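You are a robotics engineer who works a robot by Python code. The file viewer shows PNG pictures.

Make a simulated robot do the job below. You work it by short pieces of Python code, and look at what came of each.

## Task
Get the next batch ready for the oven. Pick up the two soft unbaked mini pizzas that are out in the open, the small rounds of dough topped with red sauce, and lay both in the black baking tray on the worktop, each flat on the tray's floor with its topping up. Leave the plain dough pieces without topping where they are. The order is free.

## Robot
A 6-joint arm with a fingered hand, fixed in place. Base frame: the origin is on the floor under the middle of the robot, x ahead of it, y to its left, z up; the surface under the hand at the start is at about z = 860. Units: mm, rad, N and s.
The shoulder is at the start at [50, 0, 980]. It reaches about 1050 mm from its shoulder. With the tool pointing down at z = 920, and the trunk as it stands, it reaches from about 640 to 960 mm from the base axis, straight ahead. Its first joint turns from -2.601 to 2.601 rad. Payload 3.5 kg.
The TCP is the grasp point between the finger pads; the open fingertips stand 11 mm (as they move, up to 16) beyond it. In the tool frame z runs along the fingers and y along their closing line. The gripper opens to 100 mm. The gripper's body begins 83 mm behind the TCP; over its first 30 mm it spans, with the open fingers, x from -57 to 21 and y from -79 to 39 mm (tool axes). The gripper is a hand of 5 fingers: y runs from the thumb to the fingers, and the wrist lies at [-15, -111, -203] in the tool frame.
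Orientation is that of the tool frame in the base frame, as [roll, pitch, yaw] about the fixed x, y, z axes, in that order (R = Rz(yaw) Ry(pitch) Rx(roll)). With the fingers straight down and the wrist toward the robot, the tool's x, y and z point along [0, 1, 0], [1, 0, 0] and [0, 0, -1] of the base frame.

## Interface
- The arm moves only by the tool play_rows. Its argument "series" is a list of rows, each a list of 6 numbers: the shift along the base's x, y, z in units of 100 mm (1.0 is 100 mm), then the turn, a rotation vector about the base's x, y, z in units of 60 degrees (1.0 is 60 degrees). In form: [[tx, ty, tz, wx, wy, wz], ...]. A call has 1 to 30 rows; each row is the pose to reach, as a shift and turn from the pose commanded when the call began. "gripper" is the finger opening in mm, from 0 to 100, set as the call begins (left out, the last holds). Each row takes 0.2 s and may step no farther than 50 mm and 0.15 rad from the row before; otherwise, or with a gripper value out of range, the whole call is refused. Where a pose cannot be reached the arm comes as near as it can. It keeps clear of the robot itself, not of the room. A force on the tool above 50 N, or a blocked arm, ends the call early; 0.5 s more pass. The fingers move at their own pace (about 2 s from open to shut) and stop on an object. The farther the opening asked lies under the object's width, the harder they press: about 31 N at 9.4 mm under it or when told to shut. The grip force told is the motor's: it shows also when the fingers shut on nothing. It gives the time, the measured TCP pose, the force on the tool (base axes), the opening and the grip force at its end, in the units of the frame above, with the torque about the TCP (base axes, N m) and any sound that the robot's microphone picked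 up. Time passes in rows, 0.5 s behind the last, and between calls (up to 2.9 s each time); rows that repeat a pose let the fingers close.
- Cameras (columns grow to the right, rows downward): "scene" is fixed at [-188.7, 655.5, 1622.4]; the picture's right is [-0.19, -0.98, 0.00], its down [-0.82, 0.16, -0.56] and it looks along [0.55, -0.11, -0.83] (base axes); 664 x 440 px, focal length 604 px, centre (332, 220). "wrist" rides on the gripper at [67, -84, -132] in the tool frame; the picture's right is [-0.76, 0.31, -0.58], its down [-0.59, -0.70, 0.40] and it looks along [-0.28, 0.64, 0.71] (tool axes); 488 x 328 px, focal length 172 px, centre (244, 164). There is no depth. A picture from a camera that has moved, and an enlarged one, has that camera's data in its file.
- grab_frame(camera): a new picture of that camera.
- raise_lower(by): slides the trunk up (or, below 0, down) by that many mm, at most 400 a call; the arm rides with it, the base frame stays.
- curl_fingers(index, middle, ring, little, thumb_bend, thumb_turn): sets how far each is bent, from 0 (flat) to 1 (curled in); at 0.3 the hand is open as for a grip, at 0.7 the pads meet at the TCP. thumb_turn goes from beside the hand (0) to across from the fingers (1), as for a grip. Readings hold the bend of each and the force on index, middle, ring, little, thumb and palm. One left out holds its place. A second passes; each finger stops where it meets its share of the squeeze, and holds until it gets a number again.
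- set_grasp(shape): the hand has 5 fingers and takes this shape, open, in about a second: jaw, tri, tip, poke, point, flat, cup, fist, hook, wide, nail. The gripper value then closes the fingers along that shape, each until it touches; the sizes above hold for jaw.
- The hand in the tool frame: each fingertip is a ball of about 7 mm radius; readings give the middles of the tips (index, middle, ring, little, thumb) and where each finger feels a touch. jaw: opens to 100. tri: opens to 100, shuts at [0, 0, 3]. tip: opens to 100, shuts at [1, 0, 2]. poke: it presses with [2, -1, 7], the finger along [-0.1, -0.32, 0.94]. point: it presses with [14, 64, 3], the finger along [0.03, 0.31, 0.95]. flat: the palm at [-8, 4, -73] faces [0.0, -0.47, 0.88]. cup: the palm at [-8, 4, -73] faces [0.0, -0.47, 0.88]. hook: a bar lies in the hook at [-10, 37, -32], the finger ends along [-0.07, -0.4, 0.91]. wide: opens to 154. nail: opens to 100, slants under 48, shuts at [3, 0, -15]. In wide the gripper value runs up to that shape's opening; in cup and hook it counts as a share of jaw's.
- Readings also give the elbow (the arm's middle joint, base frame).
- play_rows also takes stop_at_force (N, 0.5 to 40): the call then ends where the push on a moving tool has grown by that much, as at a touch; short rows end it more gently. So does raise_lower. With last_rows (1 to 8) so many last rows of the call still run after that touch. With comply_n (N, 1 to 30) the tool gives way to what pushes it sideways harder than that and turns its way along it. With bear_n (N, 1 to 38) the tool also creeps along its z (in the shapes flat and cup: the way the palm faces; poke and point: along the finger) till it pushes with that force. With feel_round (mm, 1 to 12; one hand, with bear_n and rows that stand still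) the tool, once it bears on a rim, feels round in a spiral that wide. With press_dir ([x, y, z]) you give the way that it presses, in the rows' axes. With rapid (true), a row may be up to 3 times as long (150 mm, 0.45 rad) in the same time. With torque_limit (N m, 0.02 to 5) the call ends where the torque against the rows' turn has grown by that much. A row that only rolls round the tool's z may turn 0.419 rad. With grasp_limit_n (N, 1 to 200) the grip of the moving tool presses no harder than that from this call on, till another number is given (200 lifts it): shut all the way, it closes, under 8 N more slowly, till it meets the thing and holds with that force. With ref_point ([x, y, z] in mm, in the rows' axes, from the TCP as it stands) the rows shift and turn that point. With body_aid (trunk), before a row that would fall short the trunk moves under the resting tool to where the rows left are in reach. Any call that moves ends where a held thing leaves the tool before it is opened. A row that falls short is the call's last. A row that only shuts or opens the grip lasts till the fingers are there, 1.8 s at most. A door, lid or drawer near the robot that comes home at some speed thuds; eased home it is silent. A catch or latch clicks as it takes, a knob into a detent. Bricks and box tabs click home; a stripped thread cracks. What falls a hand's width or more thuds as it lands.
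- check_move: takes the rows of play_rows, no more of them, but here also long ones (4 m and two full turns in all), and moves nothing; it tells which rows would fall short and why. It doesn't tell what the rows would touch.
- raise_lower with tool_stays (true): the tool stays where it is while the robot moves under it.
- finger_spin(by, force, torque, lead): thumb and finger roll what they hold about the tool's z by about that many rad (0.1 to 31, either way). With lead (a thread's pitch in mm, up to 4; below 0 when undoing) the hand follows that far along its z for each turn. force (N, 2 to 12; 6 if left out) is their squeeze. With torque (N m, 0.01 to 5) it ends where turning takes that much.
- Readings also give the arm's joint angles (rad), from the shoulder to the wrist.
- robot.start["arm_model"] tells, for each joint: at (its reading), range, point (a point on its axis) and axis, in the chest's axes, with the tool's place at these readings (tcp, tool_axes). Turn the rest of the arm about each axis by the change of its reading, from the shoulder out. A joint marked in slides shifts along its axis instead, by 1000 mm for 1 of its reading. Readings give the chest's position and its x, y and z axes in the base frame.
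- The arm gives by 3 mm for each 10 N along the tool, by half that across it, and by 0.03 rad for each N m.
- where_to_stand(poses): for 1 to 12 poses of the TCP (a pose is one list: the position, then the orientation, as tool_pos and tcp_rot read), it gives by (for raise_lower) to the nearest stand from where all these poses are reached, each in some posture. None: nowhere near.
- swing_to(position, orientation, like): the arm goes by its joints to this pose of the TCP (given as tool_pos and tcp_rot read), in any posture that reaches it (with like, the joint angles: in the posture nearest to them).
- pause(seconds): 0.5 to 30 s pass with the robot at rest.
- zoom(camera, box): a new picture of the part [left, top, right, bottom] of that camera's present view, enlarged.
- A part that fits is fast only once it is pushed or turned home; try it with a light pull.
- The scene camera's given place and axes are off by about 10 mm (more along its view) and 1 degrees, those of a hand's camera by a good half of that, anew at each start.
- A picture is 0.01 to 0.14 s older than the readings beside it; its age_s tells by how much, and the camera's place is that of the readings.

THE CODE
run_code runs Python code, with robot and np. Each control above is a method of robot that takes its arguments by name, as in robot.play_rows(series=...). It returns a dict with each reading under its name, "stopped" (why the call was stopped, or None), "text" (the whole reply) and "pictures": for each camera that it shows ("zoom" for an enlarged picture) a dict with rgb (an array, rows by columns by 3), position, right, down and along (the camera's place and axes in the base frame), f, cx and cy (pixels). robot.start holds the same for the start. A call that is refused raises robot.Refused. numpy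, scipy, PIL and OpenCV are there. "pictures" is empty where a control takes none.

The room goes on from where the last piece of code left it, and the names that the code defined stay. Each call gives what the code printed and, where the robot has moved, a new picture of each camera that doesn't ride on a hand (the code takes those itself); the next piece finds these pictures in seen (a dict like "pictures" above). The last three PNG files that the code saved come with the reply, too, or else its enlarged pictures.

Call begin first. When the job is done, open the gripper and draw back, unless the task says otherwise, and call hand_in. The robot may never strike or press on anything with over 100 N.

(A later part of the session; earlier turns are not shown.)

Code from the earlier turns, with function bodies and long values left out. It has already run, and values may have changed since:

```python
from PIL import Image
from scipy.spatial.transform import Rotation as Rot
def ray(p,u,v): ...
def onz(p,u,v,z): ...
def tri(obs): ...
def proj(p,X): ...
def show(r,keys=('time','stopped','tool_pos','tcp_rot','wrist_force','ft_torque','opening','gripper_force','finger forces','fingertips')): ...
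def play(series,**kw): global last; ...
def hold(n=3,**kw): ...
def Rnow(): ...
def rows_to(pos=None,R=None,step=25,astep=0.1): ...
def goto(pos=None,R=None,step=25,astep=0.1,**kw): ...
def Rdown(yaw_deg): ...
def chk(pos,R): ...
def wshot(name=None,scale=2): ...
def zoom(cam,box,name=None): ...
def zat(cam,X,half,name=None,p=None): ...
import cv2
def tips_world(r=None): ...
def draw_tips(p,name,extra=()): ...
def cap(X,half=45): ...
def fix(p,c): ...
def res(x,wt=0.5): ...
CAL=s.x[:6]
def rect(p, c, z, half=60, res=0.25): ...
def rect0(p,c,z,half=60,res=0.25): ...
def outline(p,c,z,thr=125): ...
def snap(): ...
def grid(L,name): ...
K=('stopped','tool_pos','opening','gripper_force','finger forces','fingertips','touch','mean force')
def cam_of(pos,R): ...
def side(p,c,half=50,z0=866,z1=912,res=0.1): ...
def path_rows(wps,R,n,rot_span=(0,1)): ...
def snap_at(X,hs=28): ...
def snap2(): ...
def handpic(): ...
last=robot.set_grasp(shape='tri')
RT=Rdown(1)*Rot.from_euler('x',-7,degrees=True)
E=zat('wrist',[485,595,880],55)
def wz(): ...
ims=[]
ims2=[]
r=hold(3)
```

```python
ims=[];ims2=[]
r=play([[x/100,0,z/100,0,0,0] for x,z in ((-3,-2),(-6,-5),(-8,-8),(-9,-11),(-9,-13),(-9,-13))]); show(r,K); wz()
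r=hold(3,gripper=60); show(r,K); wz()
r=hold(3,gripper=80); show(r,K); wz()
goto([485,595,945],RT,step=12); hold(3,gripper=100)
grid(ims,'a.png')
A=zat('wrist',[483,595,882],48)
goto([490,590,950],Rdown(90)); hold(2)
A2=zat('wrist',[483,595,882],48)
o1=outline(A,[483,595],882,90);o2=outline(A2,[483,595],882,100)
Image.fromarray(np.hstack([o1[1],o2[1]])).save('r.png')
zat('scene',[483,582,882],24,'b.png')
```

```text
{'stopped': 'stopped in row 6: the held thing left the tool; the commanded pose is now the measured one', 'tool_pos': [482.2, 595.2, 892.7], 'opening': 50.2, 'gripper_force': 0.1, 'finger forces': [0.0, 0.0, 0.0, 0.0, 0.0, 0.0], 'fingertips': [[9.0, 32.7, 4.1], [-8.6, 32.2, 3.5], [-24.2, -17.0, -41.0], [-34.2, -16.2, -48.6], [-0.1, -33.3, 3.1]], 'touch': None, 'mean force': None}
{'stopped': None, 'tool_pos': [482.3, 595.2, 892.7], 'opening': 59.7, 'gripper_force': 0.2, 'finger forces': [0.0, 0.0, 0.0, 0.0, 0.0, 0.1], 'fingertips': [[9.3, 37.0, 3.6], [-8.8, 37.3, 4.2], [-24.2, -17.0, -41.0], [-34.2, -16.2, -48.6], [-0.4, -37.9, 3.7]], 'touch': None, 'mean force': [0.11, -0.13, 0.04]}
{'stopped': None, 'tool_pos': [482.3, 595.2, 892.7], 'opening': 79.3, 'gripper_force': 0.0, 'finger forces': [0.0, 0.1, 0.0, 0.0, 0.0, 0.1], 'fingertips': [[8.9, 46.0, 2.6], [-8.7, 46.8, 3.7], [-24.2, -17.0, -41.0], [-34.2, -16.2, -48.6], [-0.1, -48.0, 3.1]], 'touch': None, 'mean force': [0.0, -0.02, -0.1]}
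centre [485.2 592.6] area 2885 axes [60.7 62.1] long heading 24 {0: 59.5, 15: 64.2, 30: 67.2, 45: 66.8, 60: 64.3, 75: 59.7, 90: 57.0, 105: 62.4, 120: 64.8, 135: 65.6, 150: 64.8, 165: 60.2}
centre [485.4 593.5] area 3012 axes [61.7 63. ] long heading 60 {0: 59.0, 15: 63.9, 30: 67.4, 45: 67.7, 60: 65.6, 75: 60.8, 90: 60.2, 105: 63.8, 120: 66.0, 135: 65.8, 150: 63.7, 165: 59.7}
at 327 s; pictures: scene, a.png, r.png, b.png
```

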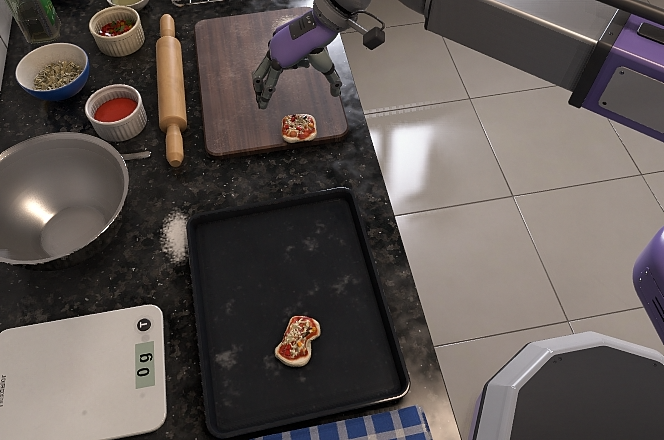

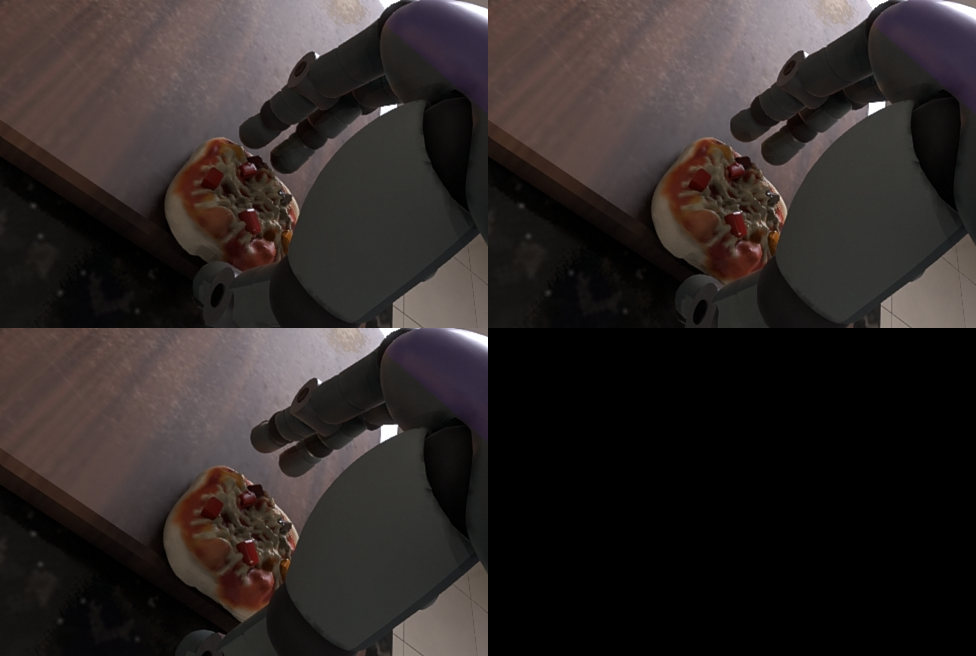

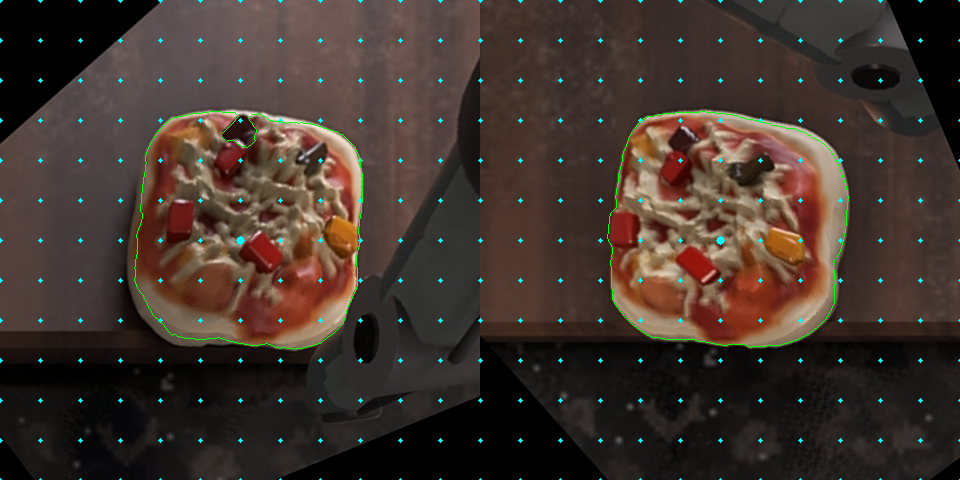

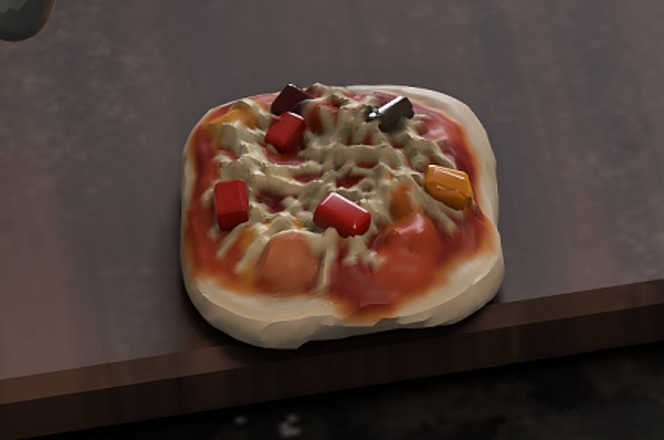

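```python
for pos in ([478,593.5,889],[433,593.5,889]): print(chk(pos,Rdown(0)).split('\n')[0])
RG=Rdown(90)*Rot.from_euler('y',-19,degrees=True)
print(chk([445,593,873],RG))
goto([480,593.5,945],Rdown(0)); hold(3,gripper=80)
goto([480,593.5,903],Rdown(0),step=12); hold(2)
r=goto([480,593.5,882],Rdown(0),step=1.5,stop_at_force=1.0); show(r,K); print(tips_world()[[0,1,4]].round(1))
r=play([[0,0,0.02,0,0,0]]*3); show(r,K)
ims=[];ims2=[]
wz()
def push(dx):
    n=int(np.ceil(dx/2.5)); r=play([[-dx*i/n/100,0,0,0,0,0] for i in range(1,n+1)]+[[-dx/100,0,0,0,0,0]]*2); show(r,('stopped','tool_pos','finger forces')); print(tips_world()[[0,1,4]].round(1).tolist())
push(18); wz()
push(8); wz()
push(7); wz()
grid(ims,'a.png')
zat('scene',[460,582,875],30,'b.png')
```

```text
every row is in reach
every row is in reach
every row is in reach
fingertips at the last pose, as now bent (base frame): [[436.0, 646.0, 872.0], [454.0, 648.0, 874.0], [454.0, 574.0, 921.0], [461.0, 575.0, 932.0], [445.0, 533.0, 872.0]]
{'stopped': "stopped in row 13: the force on the tool changed by as much as was asked; the commanded pose now lies on the row's line, as far along as the tool got", 'tool_pos': [481.0, 591.5, 886.8], 'opening': 80.7, 'gripper_force': 0.0, 'finger forces': [0.1, 0.5, 0.1, 0.0, 0.0, 0.0], 'fingertips': [[8.5, 47.3, 3.1], [-9.1, 47.7, 3.6], [-23.6, -17.6, -39.2], [-33.6, -16.2, -47.9], [-0.4, -47.9, 3.2]], 'touch': [None, [-13.0, 52.2, 10.3], None, None, None], 'mean force': None}
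[[528.4 599.7 883.8]
 [528.7 582.1 883.3]
 [433.1 591.4 883.5]]
{'stopped': None, 'tool_pos': [479.8, 593.3, 889.8], 'opening': 80.5, 'gripper_force': 0.0, 'finger forces': [0.1, 0.0, 0.1, 0.0, 0.1, 0.0], 'fingertips': [[8.5, 47.3, 3.1], [-8.6, 47.1, 3.8], [-23.6, -17.6, -39.2], [-33.6, -16.2, -47.9], [-0.4, -47.9, 3.2]], 'touch': None, 'mean force': [0.55, 0.11, 0.41]}
{'stopped': None, 'tool_pos': [461.3, 591.5, 889.2], 'finger forces': [0.0, 0.0, 0.1, 0.0, 0.0, 0.0]}
[[507.0, 599.4, 886.6], [508.3, 582.6, 885.4], [413.4, 591.4, 886.0]]
{'stopped': None, 'tool_pos': [454.7, 592.9, 890.0], 'finger forces': [0.0, 0.0, 0.0, 0.0, 0.0, 0.1]}
[[501.9, 601.1, 887.8], [501.7, 584.0, 886.2], [406.8, 592.8, 886.8]]
{'stopped': None, 'tool_pos': [445.9, 594.2, 890.1], 'finger forces': [0.1, 0.0, 0.0, 0.0, 0.0, 0.1]}
[[492.0, 603.4, 886.7], [492.9, 585.3, 886.3], [398.0, 594.1, 886.9]]
at 342 s; pictures: scene, a.png, b.png
```

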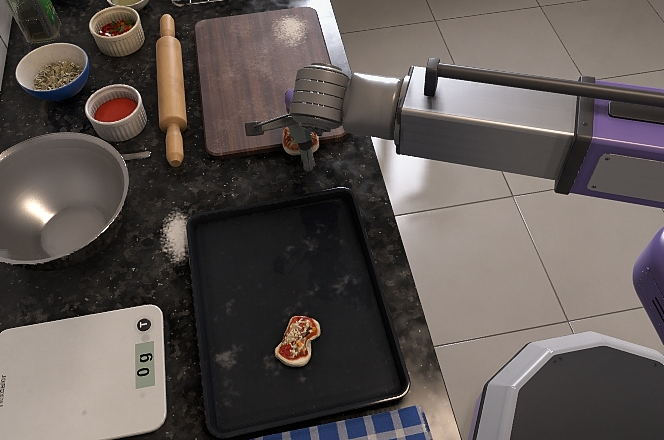

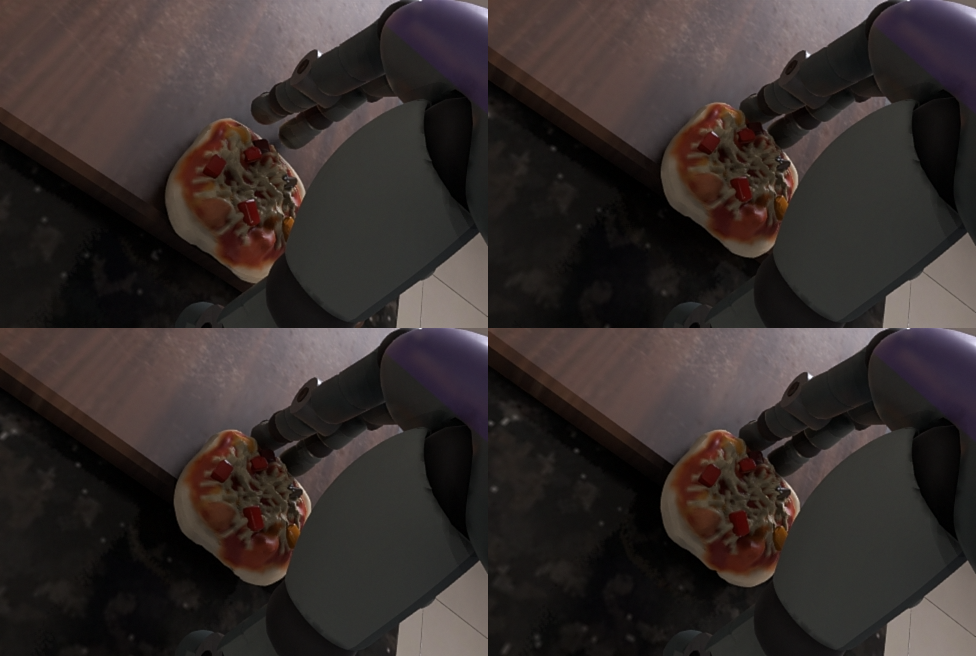

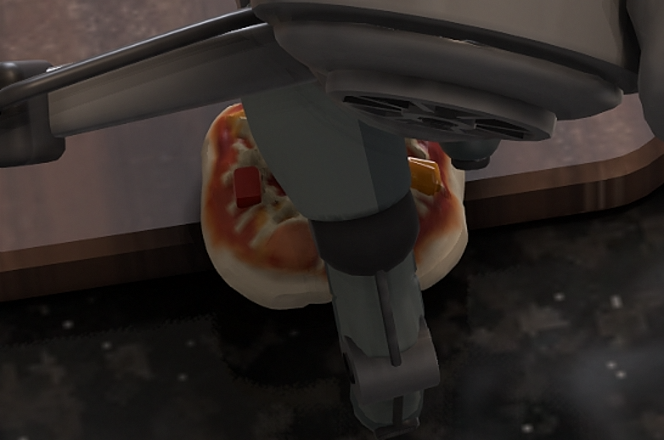

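```python
ims=[];ims2=[]
push(5); wz()
push(5); wz()
r=play([[0.02,0,0,0,0,0],[0.05,0,0,0,0,0],[0.08,0,0.01,0,0,0],[0.1,0,0.05,0,0,0],[0.1,0,0.15,0,0,0],[0.1,0,0.3,0,0,0],[0.1,0,0.5,0,0,0],[0.1,0,0.5,0,0,0]]); show(r,K); wz()
hold(2,gripper=100)
A=zat('wrist',[450,593,876],48)
goto([470,593,960],Rdown(90)); hold(2)
A2=zat('wrist',[450,593,876],48); ims.append(A2['rgb'])
grid(ims,'a.png')
Image.fromarray(np.hstack([rect(fix(A,CAL),[450,593],876),rect(fix(A2,CAL),[450,593],876)])).save('r.png')
zat('scene',[450,580,875],26,'b.png')
```

```text
{'stopped': None, 'tool_pos': [442.0, 592.6, 889.9], 'finger forces': [0.1, 0.1, 0.0, 0.0, 0.0, 0.0]}
[[488.1, 601.8, 886.5], [489.0, 583.7, 886.1], [394.1, 592.5, 886.7]]
{'stopped': None, 'tool_pos': [438.1, 592.8, 889.6], 'finger forces': [0.0, 0.1, 0.0, 0.1, 0.0, 0.0]}
[[485.9, 601.8, 887.4], [485.2, 583.9, 885.9], [390.2, 592.7, 886.3]]
{'stopped': None, 'tool_pos': [446.7, 592.0, 939.2], 'opening': 75.8, 'gripper_force': 0.1, 'finger forces': [0.0, 0.0, 0.0, 0.0, 0.0, 0.0], 'fingertips': [[9.0, 46.2, 2.7], [-8.6, 47.1, 3.8], [-23.6, -17.6, -39.2], [-33.6, -16.2, -47.9], [-0.4, -47.9, 3.2]], 'touch': None, 'mean force': None}
at 351 s; pictures: scene, a.png, r.png, b.png
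```

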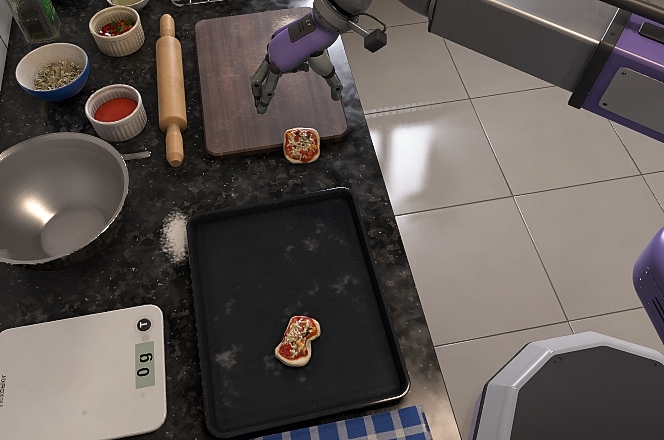

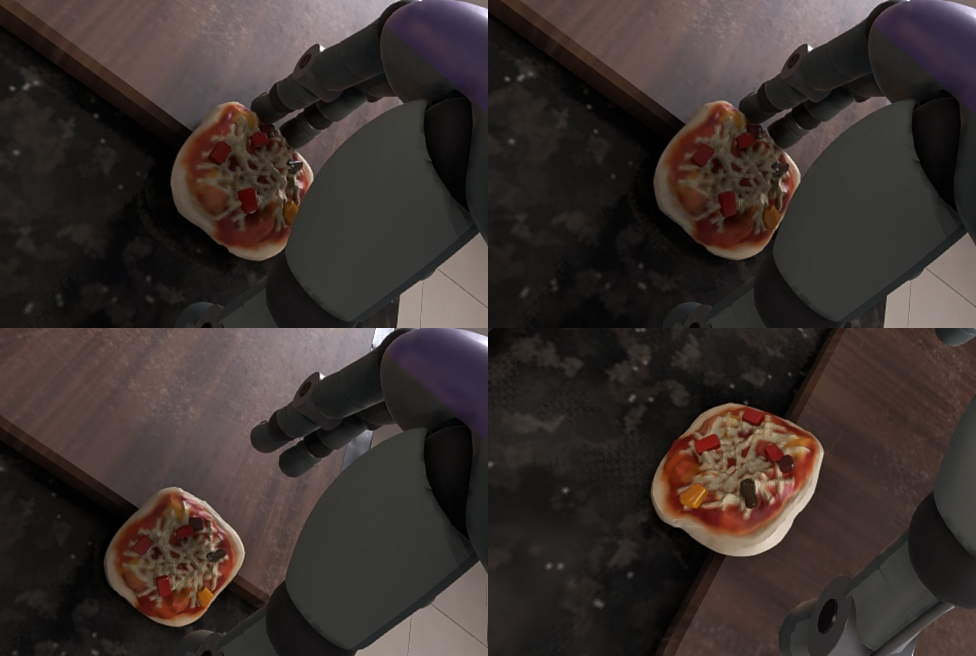

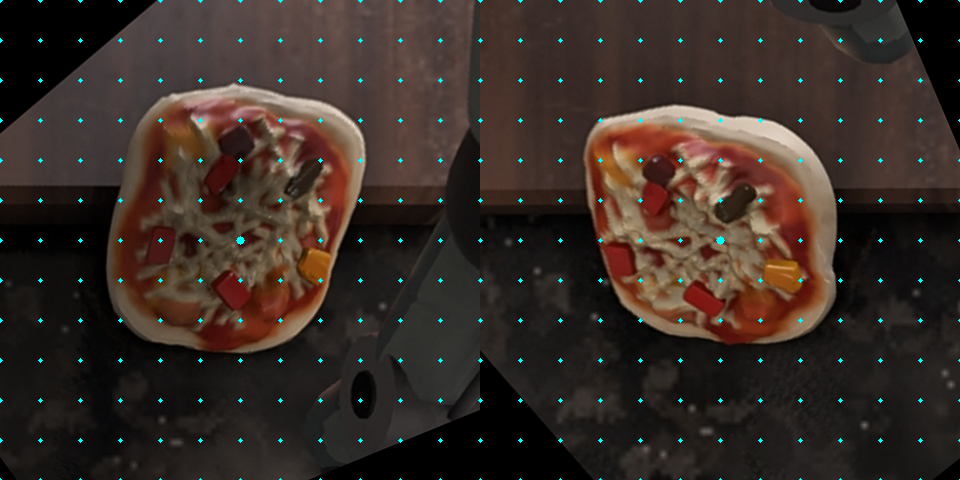

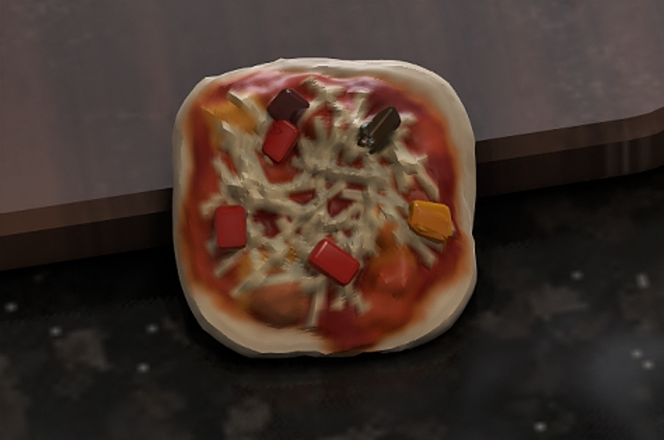

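```python
def rp(p,c,z,i,j):
    q=fix(p,CAL); X=np.array([c[0]+(240-j)/4,c[1]+(240-i)/4,z]); u,v=proj(q,X); return (q,u,v)
fa={'redL':((160,245),(138,259)),'redM':((230,290),(224,299)),'yel':((315,265),(302,274)),'pur':((235,140),(178,169)),'oli':((303,178),(256,203)),'corner+x+y':((148,103),(113,124))}
F={}
for k,(a,b) in fa.items():
    F[k]=tri([rp(A,[450,593],876,*a),rp(A2,[450,593],876,*b)]); print(k,F[k])
P_=np.array([F[k][0] for k in ('redL','redM','yel','pur','oli')]); u_,s_,vt=np.linalg.svd(P_-P_.mean(0)); print(vt[2],np.degrees(np.arccos(abs(vt[2][2]))))
def rectplane(p,c,tilt,half=50,res=0.2):
    p=fix(p,CAL); n=int(2*half/res); g=(np.arange(n)-n/2+0.5)*res
    e1=np.array([np.cos(tilt),0,np.sin(tilt)]); e2=np.array([0,1,0.])
    D=np.array(c)-g[:,None,None]*e1-g[None,:,None]*e2-p['position']
    zz=D@p['along']; u=p['cx']+p['f']*(D@p['right'])/zz; v=p['cy']+p['f']*(D@p['down'])/zz
    im=cv2.remap(p['rgb'],(u-0.5).astype('f4'),(v-0.5).astype('f4'),cv2.INTER_CUBIC)
    for k in range(-half,half+1,10):
        for j in range(-half,half+1,10): cv2.circle(im,(int(n/2+k/res),int(n/2+j/res)),2 if (k or j) else 4,(0,255,255),-1)
    return im
Image.fromarray(np.hstack([rectplane(A,[452,593,878],np.radians(28)),rectplane(A2,[452,593,878],np.radians(28))])).save('r.png')
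```

```text
redL (array([444.4, 614.6, 883.7]), [0.6, 0.6])
redM (array([435.6, 596.1, 878.7]), [0.7, 0.7])
yel (array([441.2, 576.1, 880.5]), [0.5, 0.5])
pur (array([463.4, 599.9, 893.9]), [0.6, 0.6])
oli (array([456.3, 583.2, 890.9]), [0.7, 0.7])
corner+x+y (array([475.7, 618.4, 887.8]), [0.6, 0.6])
[-0.49955343 -0.01565721  0.86614157] 29.98668544554677
at 351 s; pictures: r.png
```

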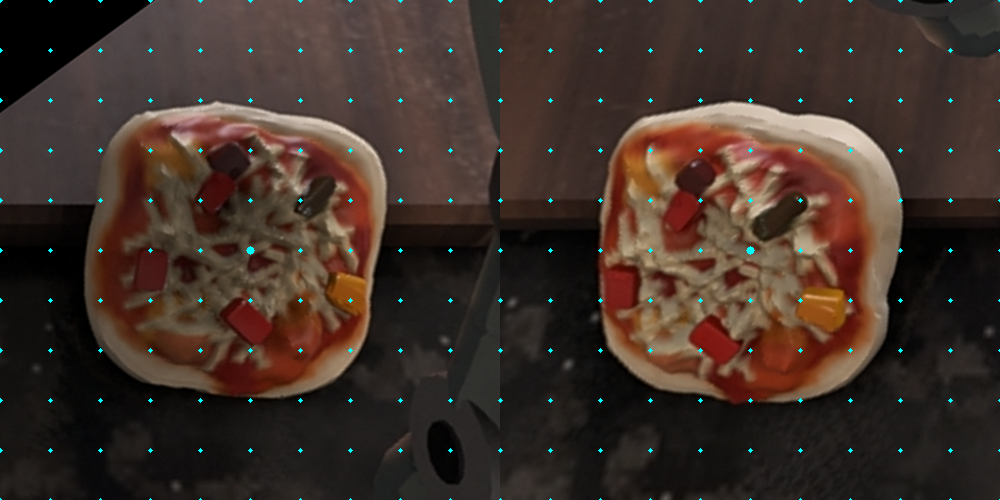

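```python
goto([447,593,950],Rdown(-2)); hold(3,gripper=80)
goto([447,593,905],Rdown(-2),step=10,stop_at_force=2); 
goto([447,593,891],Rdown(-2),step=3,stop_at_force=2); hold(2); show(last,K); print(tips_world()[[0,1,4]].round(1).tolist())
ims=[]; wz()
fx=tips_world()[[0,1],0].mean()
push(fx-481); wz()
fx=tips_world()[[0,1],0].mean()
push(fx-475.5); wz()
r=play([[0.02,0,0,0,0,0],[0.05,0,0,0,0,0],[0.08,0,0.01,0,0,0],[0.1,0,0.05,0,0,0],[0.1,0,0.15,0,0,0],[0.1,0,0.3,0,0,0],[0.1,0,0.5,0,0,0],[0.1,0,0.5,0,0,0]]); show(r,K); wz()
grid(ims,'a.png')
hold(2,gripper=100)
A=zat('wrist',[445,593,876],48)
goto([465,593,960],Rdown(90)); hold(2)
A2=zat('wrist',[445,593,876],48)
Image.fromarray(np.hstack([rectplane(A,[445,593,874],np.radians(22)),rectplane(A2,[445,593,874],np.radians(22))])).save('r.png')
zat('scene',[450,580,875],26,'b.png')
```

```text
{'stopped': None, 'tool_pos': [446.8, 593.2, 890.6], 'opening': 81.0, 'gripper_force': 0.1, 'finger forces': [0.0, 0.0, 0.0, 0.1, 0.1, 0.0], 'fingertips': [[9.1, 45.5, 3.1], [-9.0, 48.1, 4.1], [-23.6, -17.6, -39.2], [-33.6, -16.2, -47.9], [-0.2, -48.0, 3.5]], 'touch': None, 'mean force': [-0.16, 0.03, 0.49]}
[[492.7, 600.4, 887.9], [494.5, 582.2, 886.9], [398.9, 594.9, 886.7]]
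{'stopped': None, 'tool_pos': [433.7, 592.9, 889.6], 'finger forces': [0.0, 0.1, 0.0, 0.0, 0.0, 0.0]}
[[479.6, 600.1, 886.9], [481.4, 581.9, 885.9], [385.8, 594.6, 885.7]]
{'stopped': None, 'tool_pos': [427.9, 593.2, 891.3], 'finger forces': [0.0, 0.0, 0.0, 0.1, 0.0, 0.0]}
[[473.8, 600.4, 888.6], [474.7, 582.2, 887.1], [380.0, 594.9, 887.4]]
{'stopped': None, 'tool_pos': [437.8, 593.4, 940.4], 'opening': 81.1, 'gripper_force': 0.1, 'finger forces': [0.0, 0.2, 0.1, 0.0, 0.0, 0.0], 'fingertips': [[9.1, 45.5, 3.1], [-9.1, 47.2, 4.6], [-23.6, -17.6, -39.2], [-33.6, -16.2, -47.9], [-0.2, -48.0, 3.5]], 'touch': None, 'mean force': None}
at 370 s; pictures: scene, a.png, r.png, b.png
```

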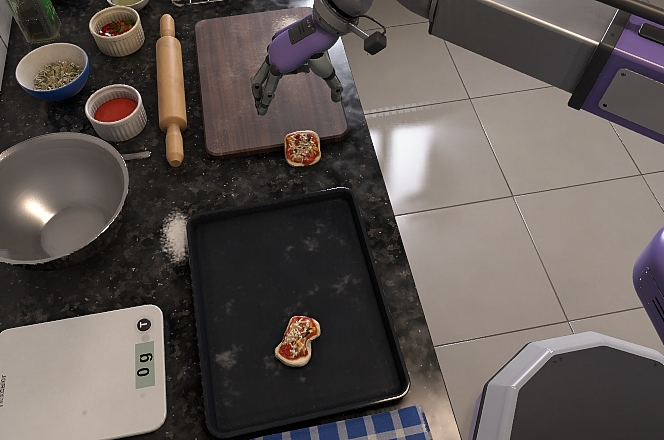

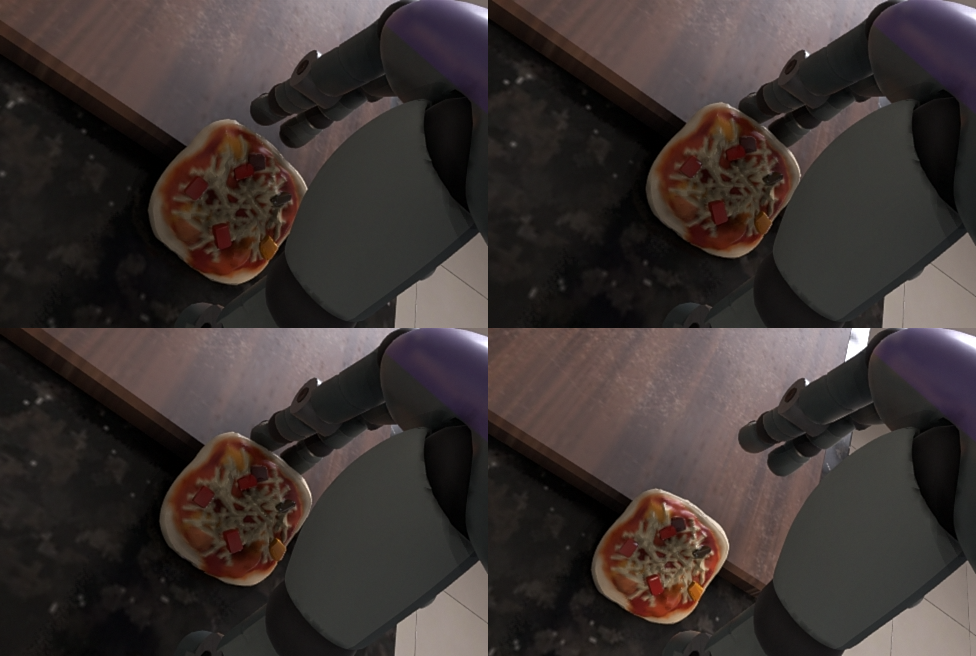

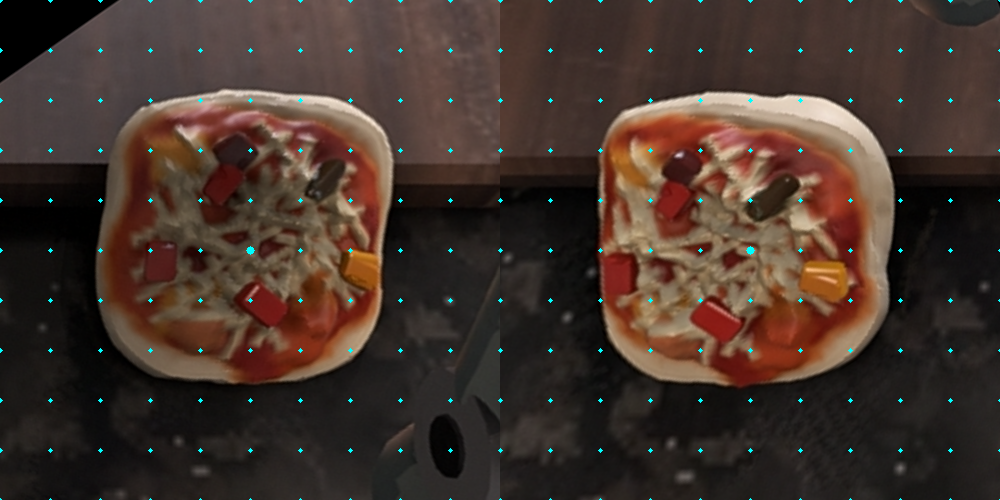

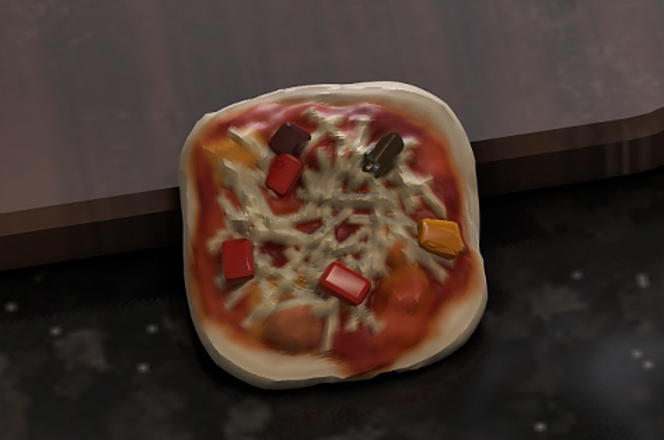

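```python
RG=Rot.from_euler('y',-23,degrees=True)*Rdown(94)
nrm=-RG.apply([0,0,1]); G=np.array([445.8,593.8,875.2]); print(nrm)
print(chk(G,RG))
goto(G+60*nrm,RG,step=15); hold(3,gripper=80)
goto(G+20*nrm,RG,step=10); hold(2); show(last,K); print(tips_world()[[0,1,4]].round(1).tolist())
ims=[]; wz()
r=goto(G-4*nrm,RG,step=1.5,stop_at_force=1.0); show(r,K); print(tips_world()[[0,1,4]].round(1).tolist()); print(G)
wz(); grid(ims,'a.png')
zat('scene',[450,580,878],30,'b.png')
```

```text
[-3.90731128e-01 -1.19695920e-16  9.20504853e-01]
every row is in reach
fingertips at the last pose, as now bent (base frame): [[434.0, 648.0, 870.0], [452.0, 651.0, 873.0], [454.0, 578.0, 922.0], [460.0, 580.0, 933.0], [451.0, 535.0, 874.0]]
{'stopped': None, 'tool_pos': [437.8, 592.5, 893.6], 'opening': 80.6, 'gripper_force': 0.0, 'finger forces': [0.1, 0.1, 0.0, 0.1, 0.0, 0.0], 'fingertips': [[8.2, 47.4, 2.7], [-7.9, 46.2, 3.7], [-23.9, -17.2, -41.1], [-33.3, -16.2, -49.1], [0.0, -48.7, 2.7]], 'touch': None, 'mean force': [0.02, -0.41, -0.19]}
[[428.1, 639.2, 886.8], [443.4, 639.2, 892.2], [442.1, 543.9, 892.3]]
{'stopped': "stopped in row 17: the force on the tool changed by as much as was asked; the commanded pose now lies on the row's line, as far along as the tool got", 'tool_pos': [446.0, 594.4, 874.8], 'opening': 80.7, 'gripper_force': 0.1, 'finger forces': [0.3, 0.0, 0.1, 0.0, 0.1, 0.0], 'fingertips': [[8.2, 47.4, 2.7], [-7.9, 46.2, 3.7], [-23.9, -17.2, -41.1], [-33.3, -16.2, -49.1], [0.0, -48.7, 2.7]], 'touch': None, 'mean force': None}
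[[436.2, 641.1, 868.0], [451.5, 641.1, 873.4], [450.5, 545.8, 873.4]]
[445.8 593.8 875.2]
at 379 s; pictures: scene, a.png, b.png
```

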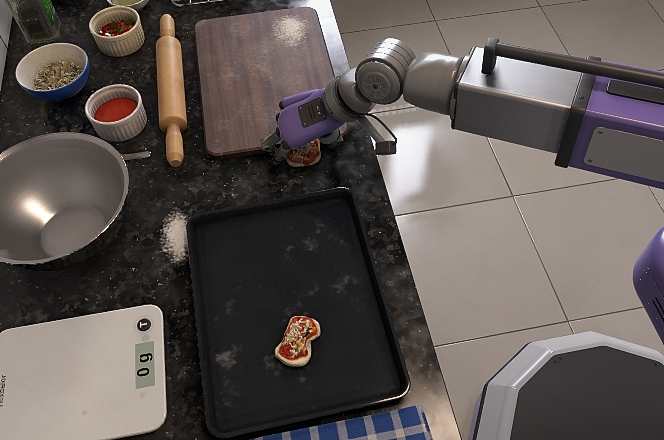

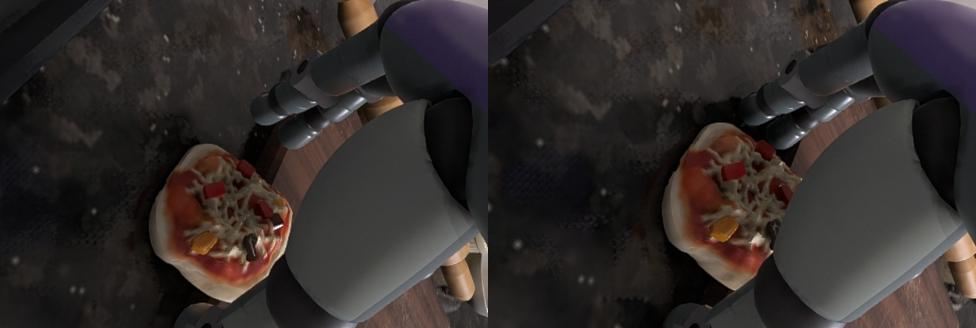

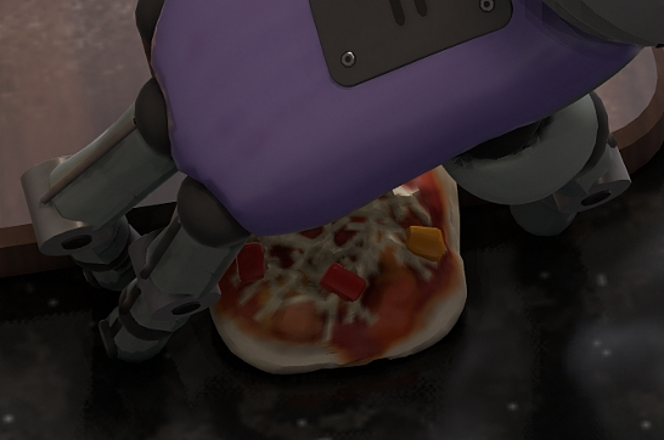

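```python
RG=Rot.from_euler('y',-16,degrees=True)*Rdown(94)
idx=np.array([437.3,0,869.8]); G=idx-RG.apply([8.8,32,4]); G[1]=593.8; print(G)
r=play([[0,0,0.02,0,0,0]]*2)
goto(G,RG,step=2,astep=0.04); hold(2); show(last,K); print(tips_world()[[0,1,4]].round(1).tolist())
ims=[];ims2=[]
for g in (66,59,54,50):
    r=hold(3,gripper=g); show(r,K); print(tips_world()[[0,1,4]].round(1).tolist()); wz(); ims2.append(zat('scene',[450,580,878],30)['rgb'])
    if max(r['finger forces'])>0.5: break
grid(ims,'a.png');grid(ims2,'b.png')
```

```text
[446.78168279 593.8        876.68002653]
{'stopped': None, 'tool_pos': [447.2, 592.5, 875.9], 'opening': 80.6, 'gripper_force': 0.1, 'finger forces': [0.0, 0.1, 0.0, 0.0, 0.1, 0.0], 'fingertips': [[8.2, 47.4, 2.7], [-7.9, 46.2, 3.7], [-23.9, -17.2, -41.1], [-33.3, -16.2, -49.1], [0.0, -48.7, 2.7]], 'touch': None, 'mean force': [0.43, -0.14, 0.04]}
[[437.1, 639.2, 869.9], [452.9, 639.1, 873.3], [451.0, 543.9, 874.5]]
{'stopped': None, 'tool_pos': [447.1, 592.5, 875.9], 'opening': 65.3, 'gripper_force': 0.1, 'finger forces': [0.1, 0.1, 0.1, 0.1, 0.1, 0.1], 'fingertips': [[8.4, 38.7, 4.6], [-8.6, 38.6, 4.2], [-23.0, -17.2, -41.1], [-33.3, -16.2, -49.1], [0.6, -38.6, 3.2]], 'touch': None, 'mean force': [-0.12, 0.01, -0.18]}
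[[437.8, 630.5, 868.2], [454.0, 631.6, 873.2], [449.9, 553.9, 873.6]]
{'stopped': None, 'tool_pos': [447.1, 592.5, 875.9], 'opening': 59.5, 'gripper_force': 0.0, 'finger forces': [0.0, 0.2, 0.0, 0.1, 0.0, 0.0], 'fingertips': [[8.5, 37.9, 3.9], [-8.1, 36.1, 4.5], [-23.0, -16.2, -41.0], [-32.8, -16.2, -48.1], [0.4, -37.4, 3.0]], 'touch': None, 'mean force': [-0.06, 0.14, -0.21]}
[[437.6, 629.7, 868.9], [453.8, 629.0, 872.8], [449.9, 555.1, 873.9]]
{'stopped': None, 'tool_pos': [447.2, 592.5, 875.8], 'opening': 52.8, 'gripper_force': 0.8, 'finger forces': [0.1, 0.2, 0.0, 0.0, 0.0, 0.1], 'fingertips': [[9.3, 34.0, 3.9], [-7.9, 32.9, 3.4], [-23.5, -17.5, -46.6], [-31.7, -17.3, -55.1], [-0.1, -31.2, 2.4]], 'touch': None, 'mean force': [-0.1, -0.18, 0.1]}
[[437.2, 625.7, 868.6], [453.6, 625.8, 873.8], [449.9, 561.4, 874.3]]
{'stopped': None, 'tool_pos': [447.0, 592.6, 875.9], 'opening': 49.3, 'gripper_force': 1.4, 'finger forces': [0.1, 0.8, 0.0, 0.0, 0.0, 0.0], 'fingertips': [[9.8, 32.1, 4.1], [-8.8, 30.5, 4.3], [-23.5, -17.5, -46.6], [-33.3, -17.2, -54.3], [0.0, -29.6, 3.2]], 'touch': [None, [-15.1, 29.9, 7.3], None, None, None], 'mean force': [-0.54, 0.24, 0.07]}
[[436.6, 623.9, 868.5], [454.6, 623.6, 873.4], [449.9, 563.1, 873.6]]
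at 387 s; pictures: scene, a.png, b.png
```

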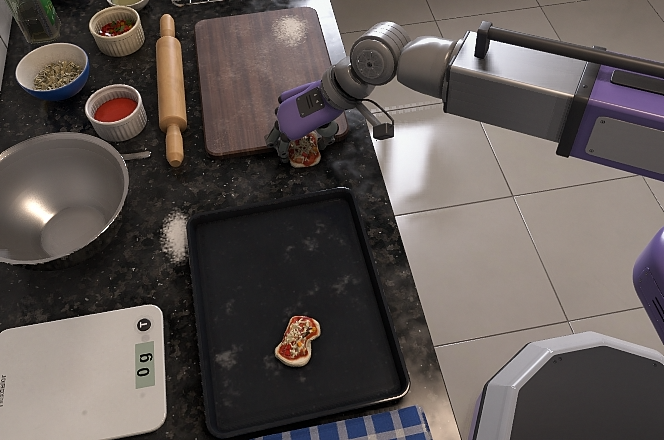

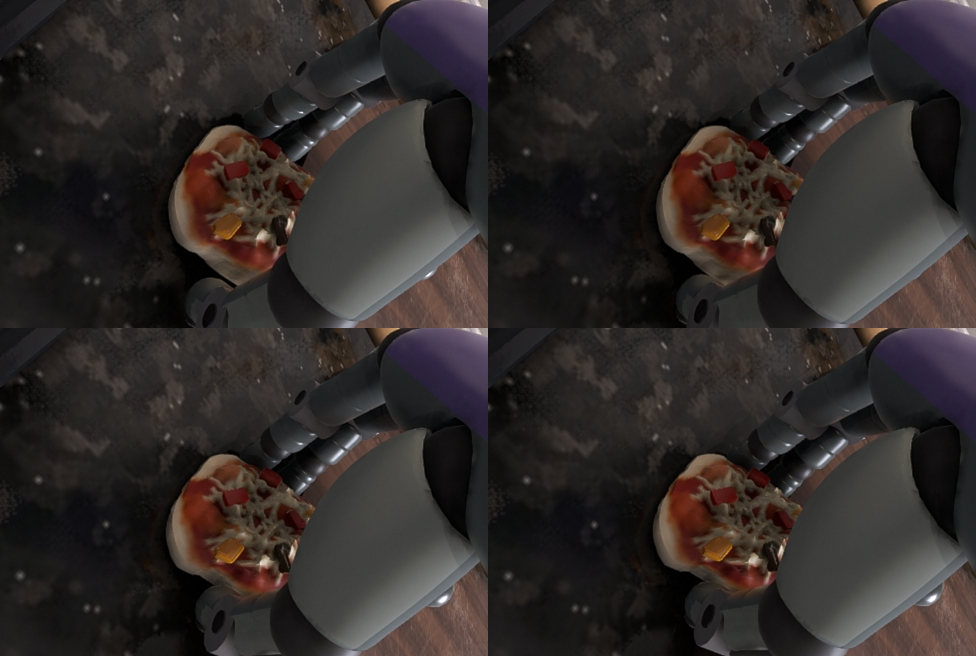

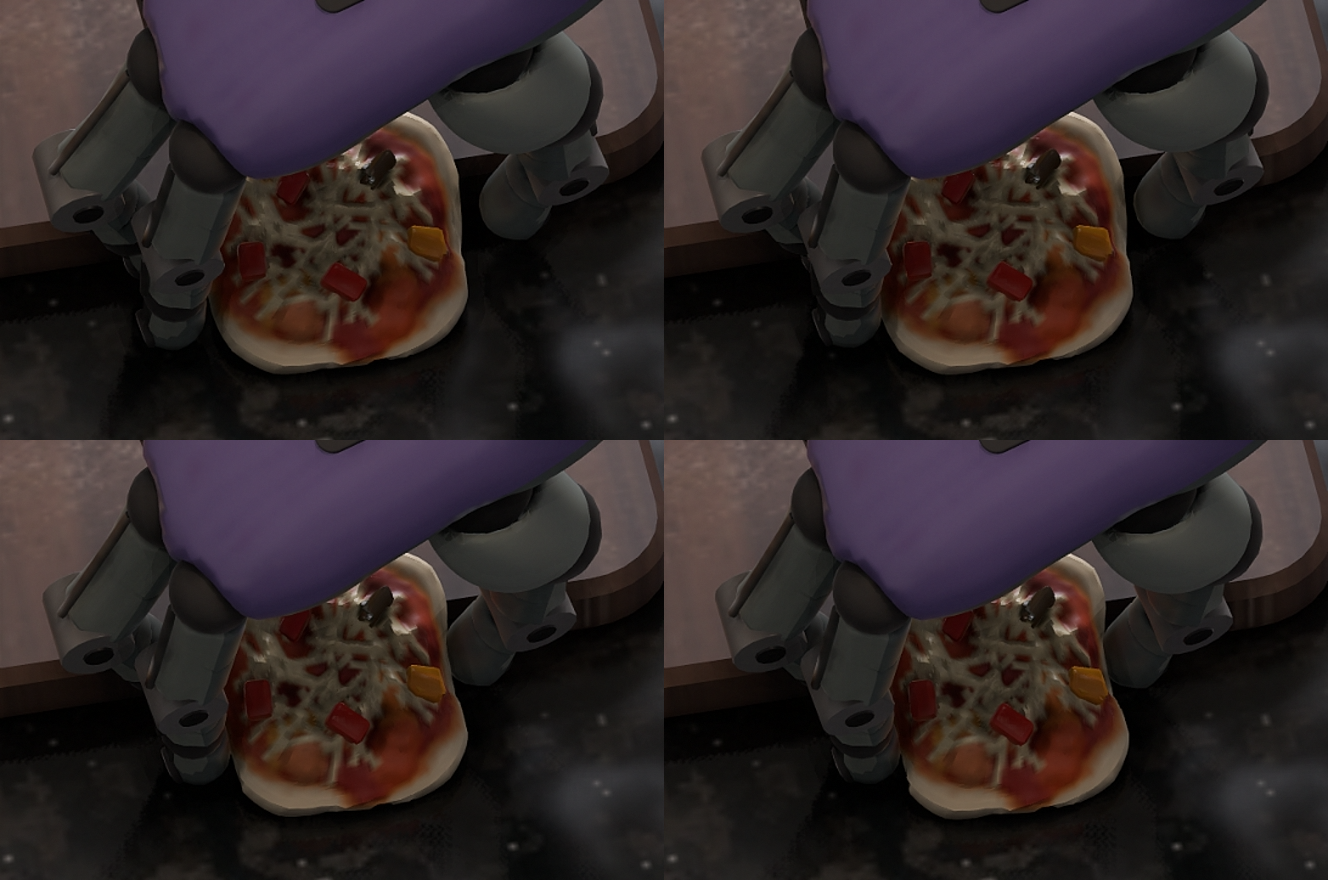

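```python
ims=[];ims2=[]
rows=[[x/100,0,z/100,0,a/60,0] for x,z,a in ((-0.7,2,0),(-1.2,5,1),(-1.5,9,3),(-1.5,13,6),(-1.5,16,8),(-1.5,16,8))]
r=play(rows); show(r,K); wz(); ims2.append(zat('scene',[450,580,888],32)['rgb'])
r=hold(3); show(r,K); wz(); ims2.append(zat('scene',[450,580,888],32)['rgb'])
grid(ims,'a.png');grid(ims2,'b.png')
```

```text
{'stopped': None, 'tool_pos': [446.1, 594.3, 891.5], 'opening': 48.8, 'gripper_force': 0.6, 'finger forces': [0.0, 0.0, 0.1, 0.0, 0.0, 0.1], 'fingertips': [[9.8, 32.1, 4.1], [-8.9, 30.5, 3.4], [-24.3, -17.0, -42.8], [-32.9, -16.1, -50.9], [-0.5, -31.2, 3.4]], 'touch': None, 'mean force': None}
{'stopped': None, 'tool_pos': [446.2, 594.1, 891.5], 'opening': 49.1, 'gripper_force': 0.3, 'finger forces': [0.0, 0.0, 0.1, 0.1, 0.1, 0.0], 'fingertips': [[9.8, 32.1, 4.1], [-8.9, 30.5, 3.4], [-24.3, -17.0, -42.8], [-32.9, -16.1, -50.9], [-0.5, -31.2, 3.4]], 'touch': None, 'mean force': [-0.13, -0.02, -0.19]}
at 389 s; pictures: scene, a.png, b.png
```

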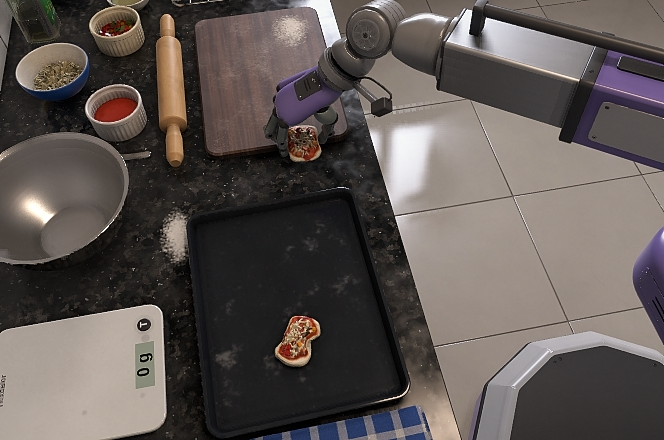

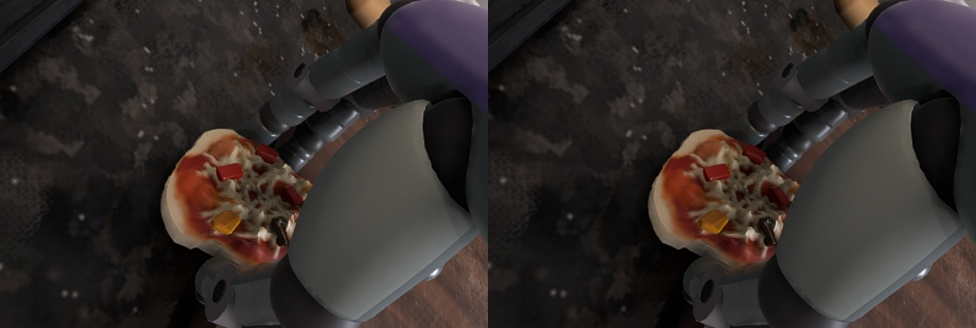

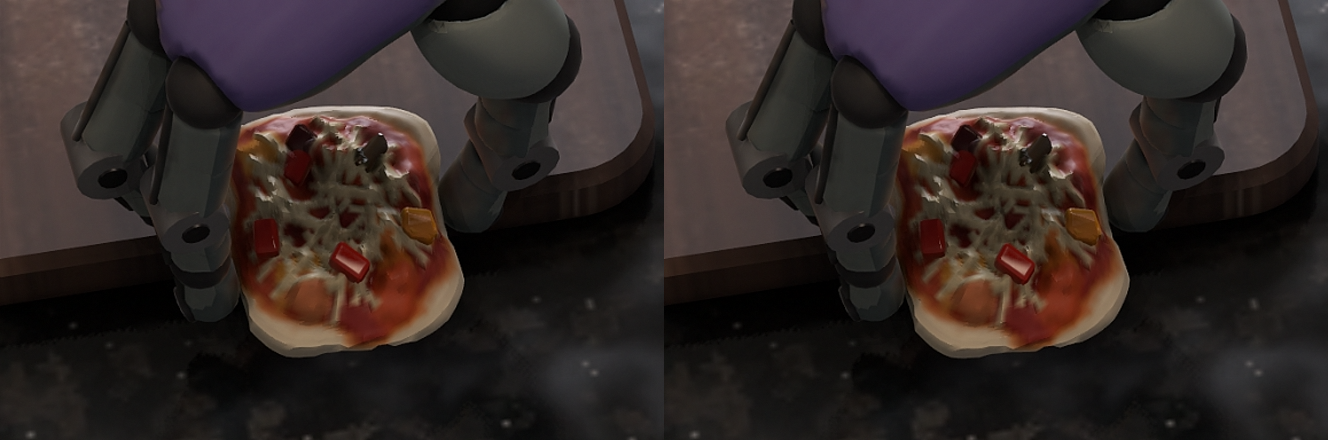

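```python
ims=[];ims2=[]
r=hold(3,gripper=46.5); show(r,K); wz()
RP=Rot.from_euler('y',4,degrees=True)*Rdown(94)
rows=path_rows([[444,594,912],[425,598,918],[300,640,918],[262,652,905],[255,655,893]],RP,20)
t=robot.check_move(series=[list(map(float,x)) for x in rows])['text']; print(t.split('\n')[0])
assert 'every row' in t
r=play(rows); show(r,K); wz()
ims2.append(zat('scene',[255,642,880],36)['rgb'])
grid(ims,'a.png');grid(ims2,'b.png')
```

```text
{'stopped': None, 'tool_pos': [446.2, 594.1, 891.4], 'opening': 44.5, 'gripper_force': 0.5, 'finger forces': [0.1, 0.1, 0.0, 0.1, 0.0, 0.1], 'fingertips': [[9.0, 29.8, 4.3], [-9.0, 27.9, 2.9], [-24.3, -18.1, -47.2], [-32.9, -16.5, -54.1], [0.2, -27.7, 1.9]], 'touch': None, 'mean force': [-0.1, 0.42, -0.39]}
every row is in reach
{'stopped': None, 'tool_pos': [254.3, 655.7, 892.1], 'opening': 42.5, 'gripper_force': 0.8, 'finger forces': [0.1, 0.0, 0.0, 0.1, 0.0, 0.0], 'fingertips': [[9.0, 29.8, 4.3], [-9.0, 27.9, 2.9], [-24.6, -16.9, -43.6], [-32.4, -15.5, -50.2], [-0.3, -28.7, 3.1]], 'touch': None, 'mean force': None}
at 394 s; pictures: scene, a.png, b.png
```

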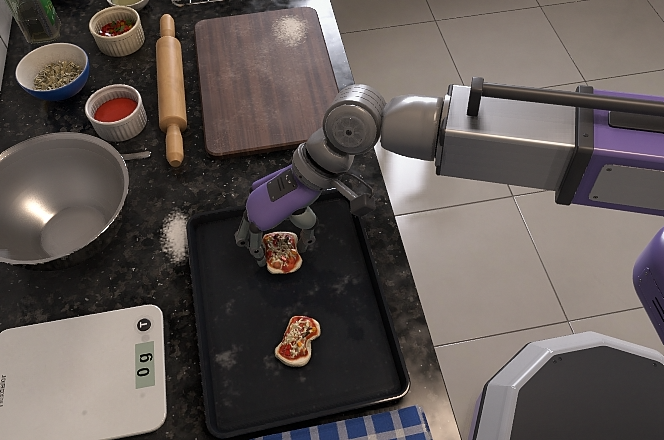

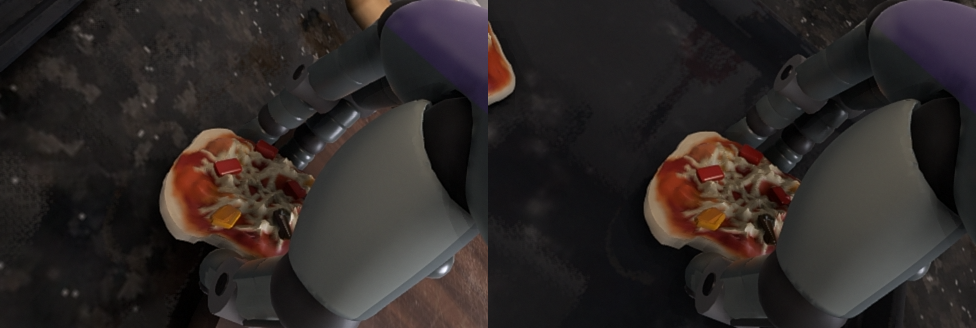

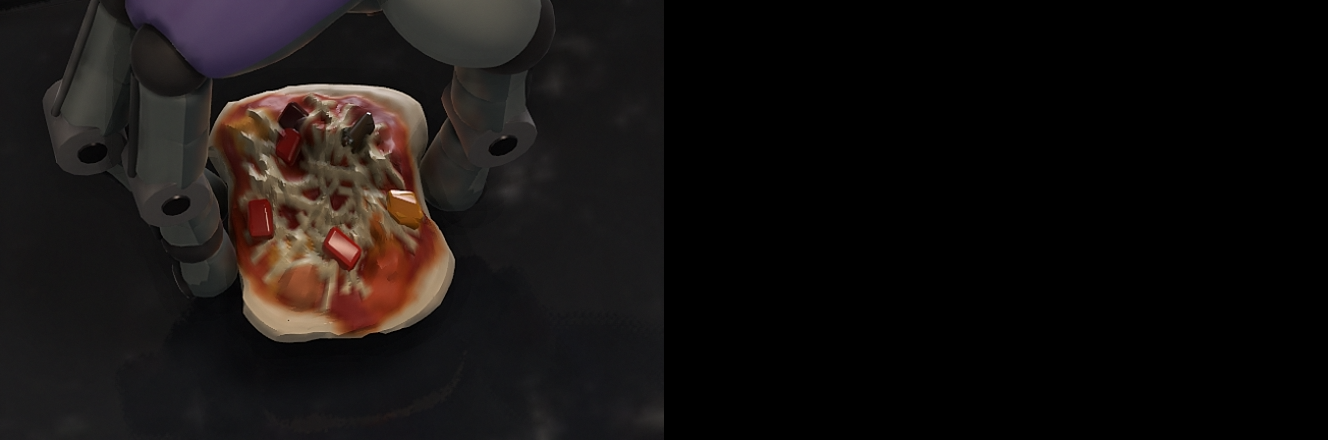

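```python
r=goto([255,655,876.5],Rdown(94),step=4,astep=0.03); r=hold(2); show(r,K)
r=hold(3,gripper=56); r=hold(3,gripper=72); show(r,K)
goto([255,655,935],Rdown(94),step=10); hold(2,gripper=100)
q2=np.array([254,655,869.])
Rtop=Rdown(60)*Rot.from_euler('x',15,degrees=True)*Rot.from_euler('y',10,degrees=True)
def top(q,thr=70):
    goto([q[0]+30,q[1]-9,960],Rtop); hold(2)
    p=zat('wrist',q,45); return p,outline(p,q,869,thr)
A,o2=top(q2)
A1,o1=top(np.array([127,651,869.]))
Image.fromarray(np.hstack([o1[1],o2[1]])).save('r.png')
goto([330,540,1000],Rdown(60)); hold(2)
zoom('scene',[190,225,400,385],'b.png')
```

```text
{'stopped': None, 'tool_pos': [255.4, 653.9, 877.8], 'opening': 42.5, 'gripper_force': 0.4, 'finger forces': [0.1, 0.1, 0.0, 0.0, 0.0, 0.1], 'fingertips': [[9.0, 29.8, 4.3], [-9.0, 27.9, 2.9], [-24.6, -16.9, -43.6], [-32.4, -15.5, -50.2], [-0.3, -28.7, 3.1]], 'touch': None, 'mean force': [0.23, 0.15, -0.16]}
{'stopped': None, 'tool_pos': [255.4, 653.9, 877.9], 'opening': 70.1, 'gripper_force': 0.0, 'finger forces': [0.0, 0.0, 0.1, 0.0, 0.0, 0.0], 'fingertips': [[8.8, 42.9, 3.0], [-9.3, 43.6, 4.3], [-24.1, -17.0, -41.4], [-33.4, -16.8, -48.2], [0.1, -44.0, 2.7]], 'touch': None, 'mean force': [-0.15, -0.16, 0.22]}
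centre [256.3 656.8] area 2829 axes [55.6 66.3] long heading 12 {0: 60.5, 15: 63.8, 30: 67.4, 45: 68.2, 60: 66.1, 75: 61.9, 90: 54.8, 105: 56.4, 120: 62.4, 135: 65.1, 150: 65.2, 165: 62.9}
centre [128.5 653.3] area 2798 axes [47.5 78.2] long heading 148 {0: 70.0, 15: 67.8, 30: 62.2, 45: 53.7, 60: 47.4, 75: 56.6, 90: 64.5, 105: 70.6, 120: 72.7, 135: 71.4, 150: 71.1, 165: 70.5}
at 409 s; pictures: scene, r.png, b.png
```

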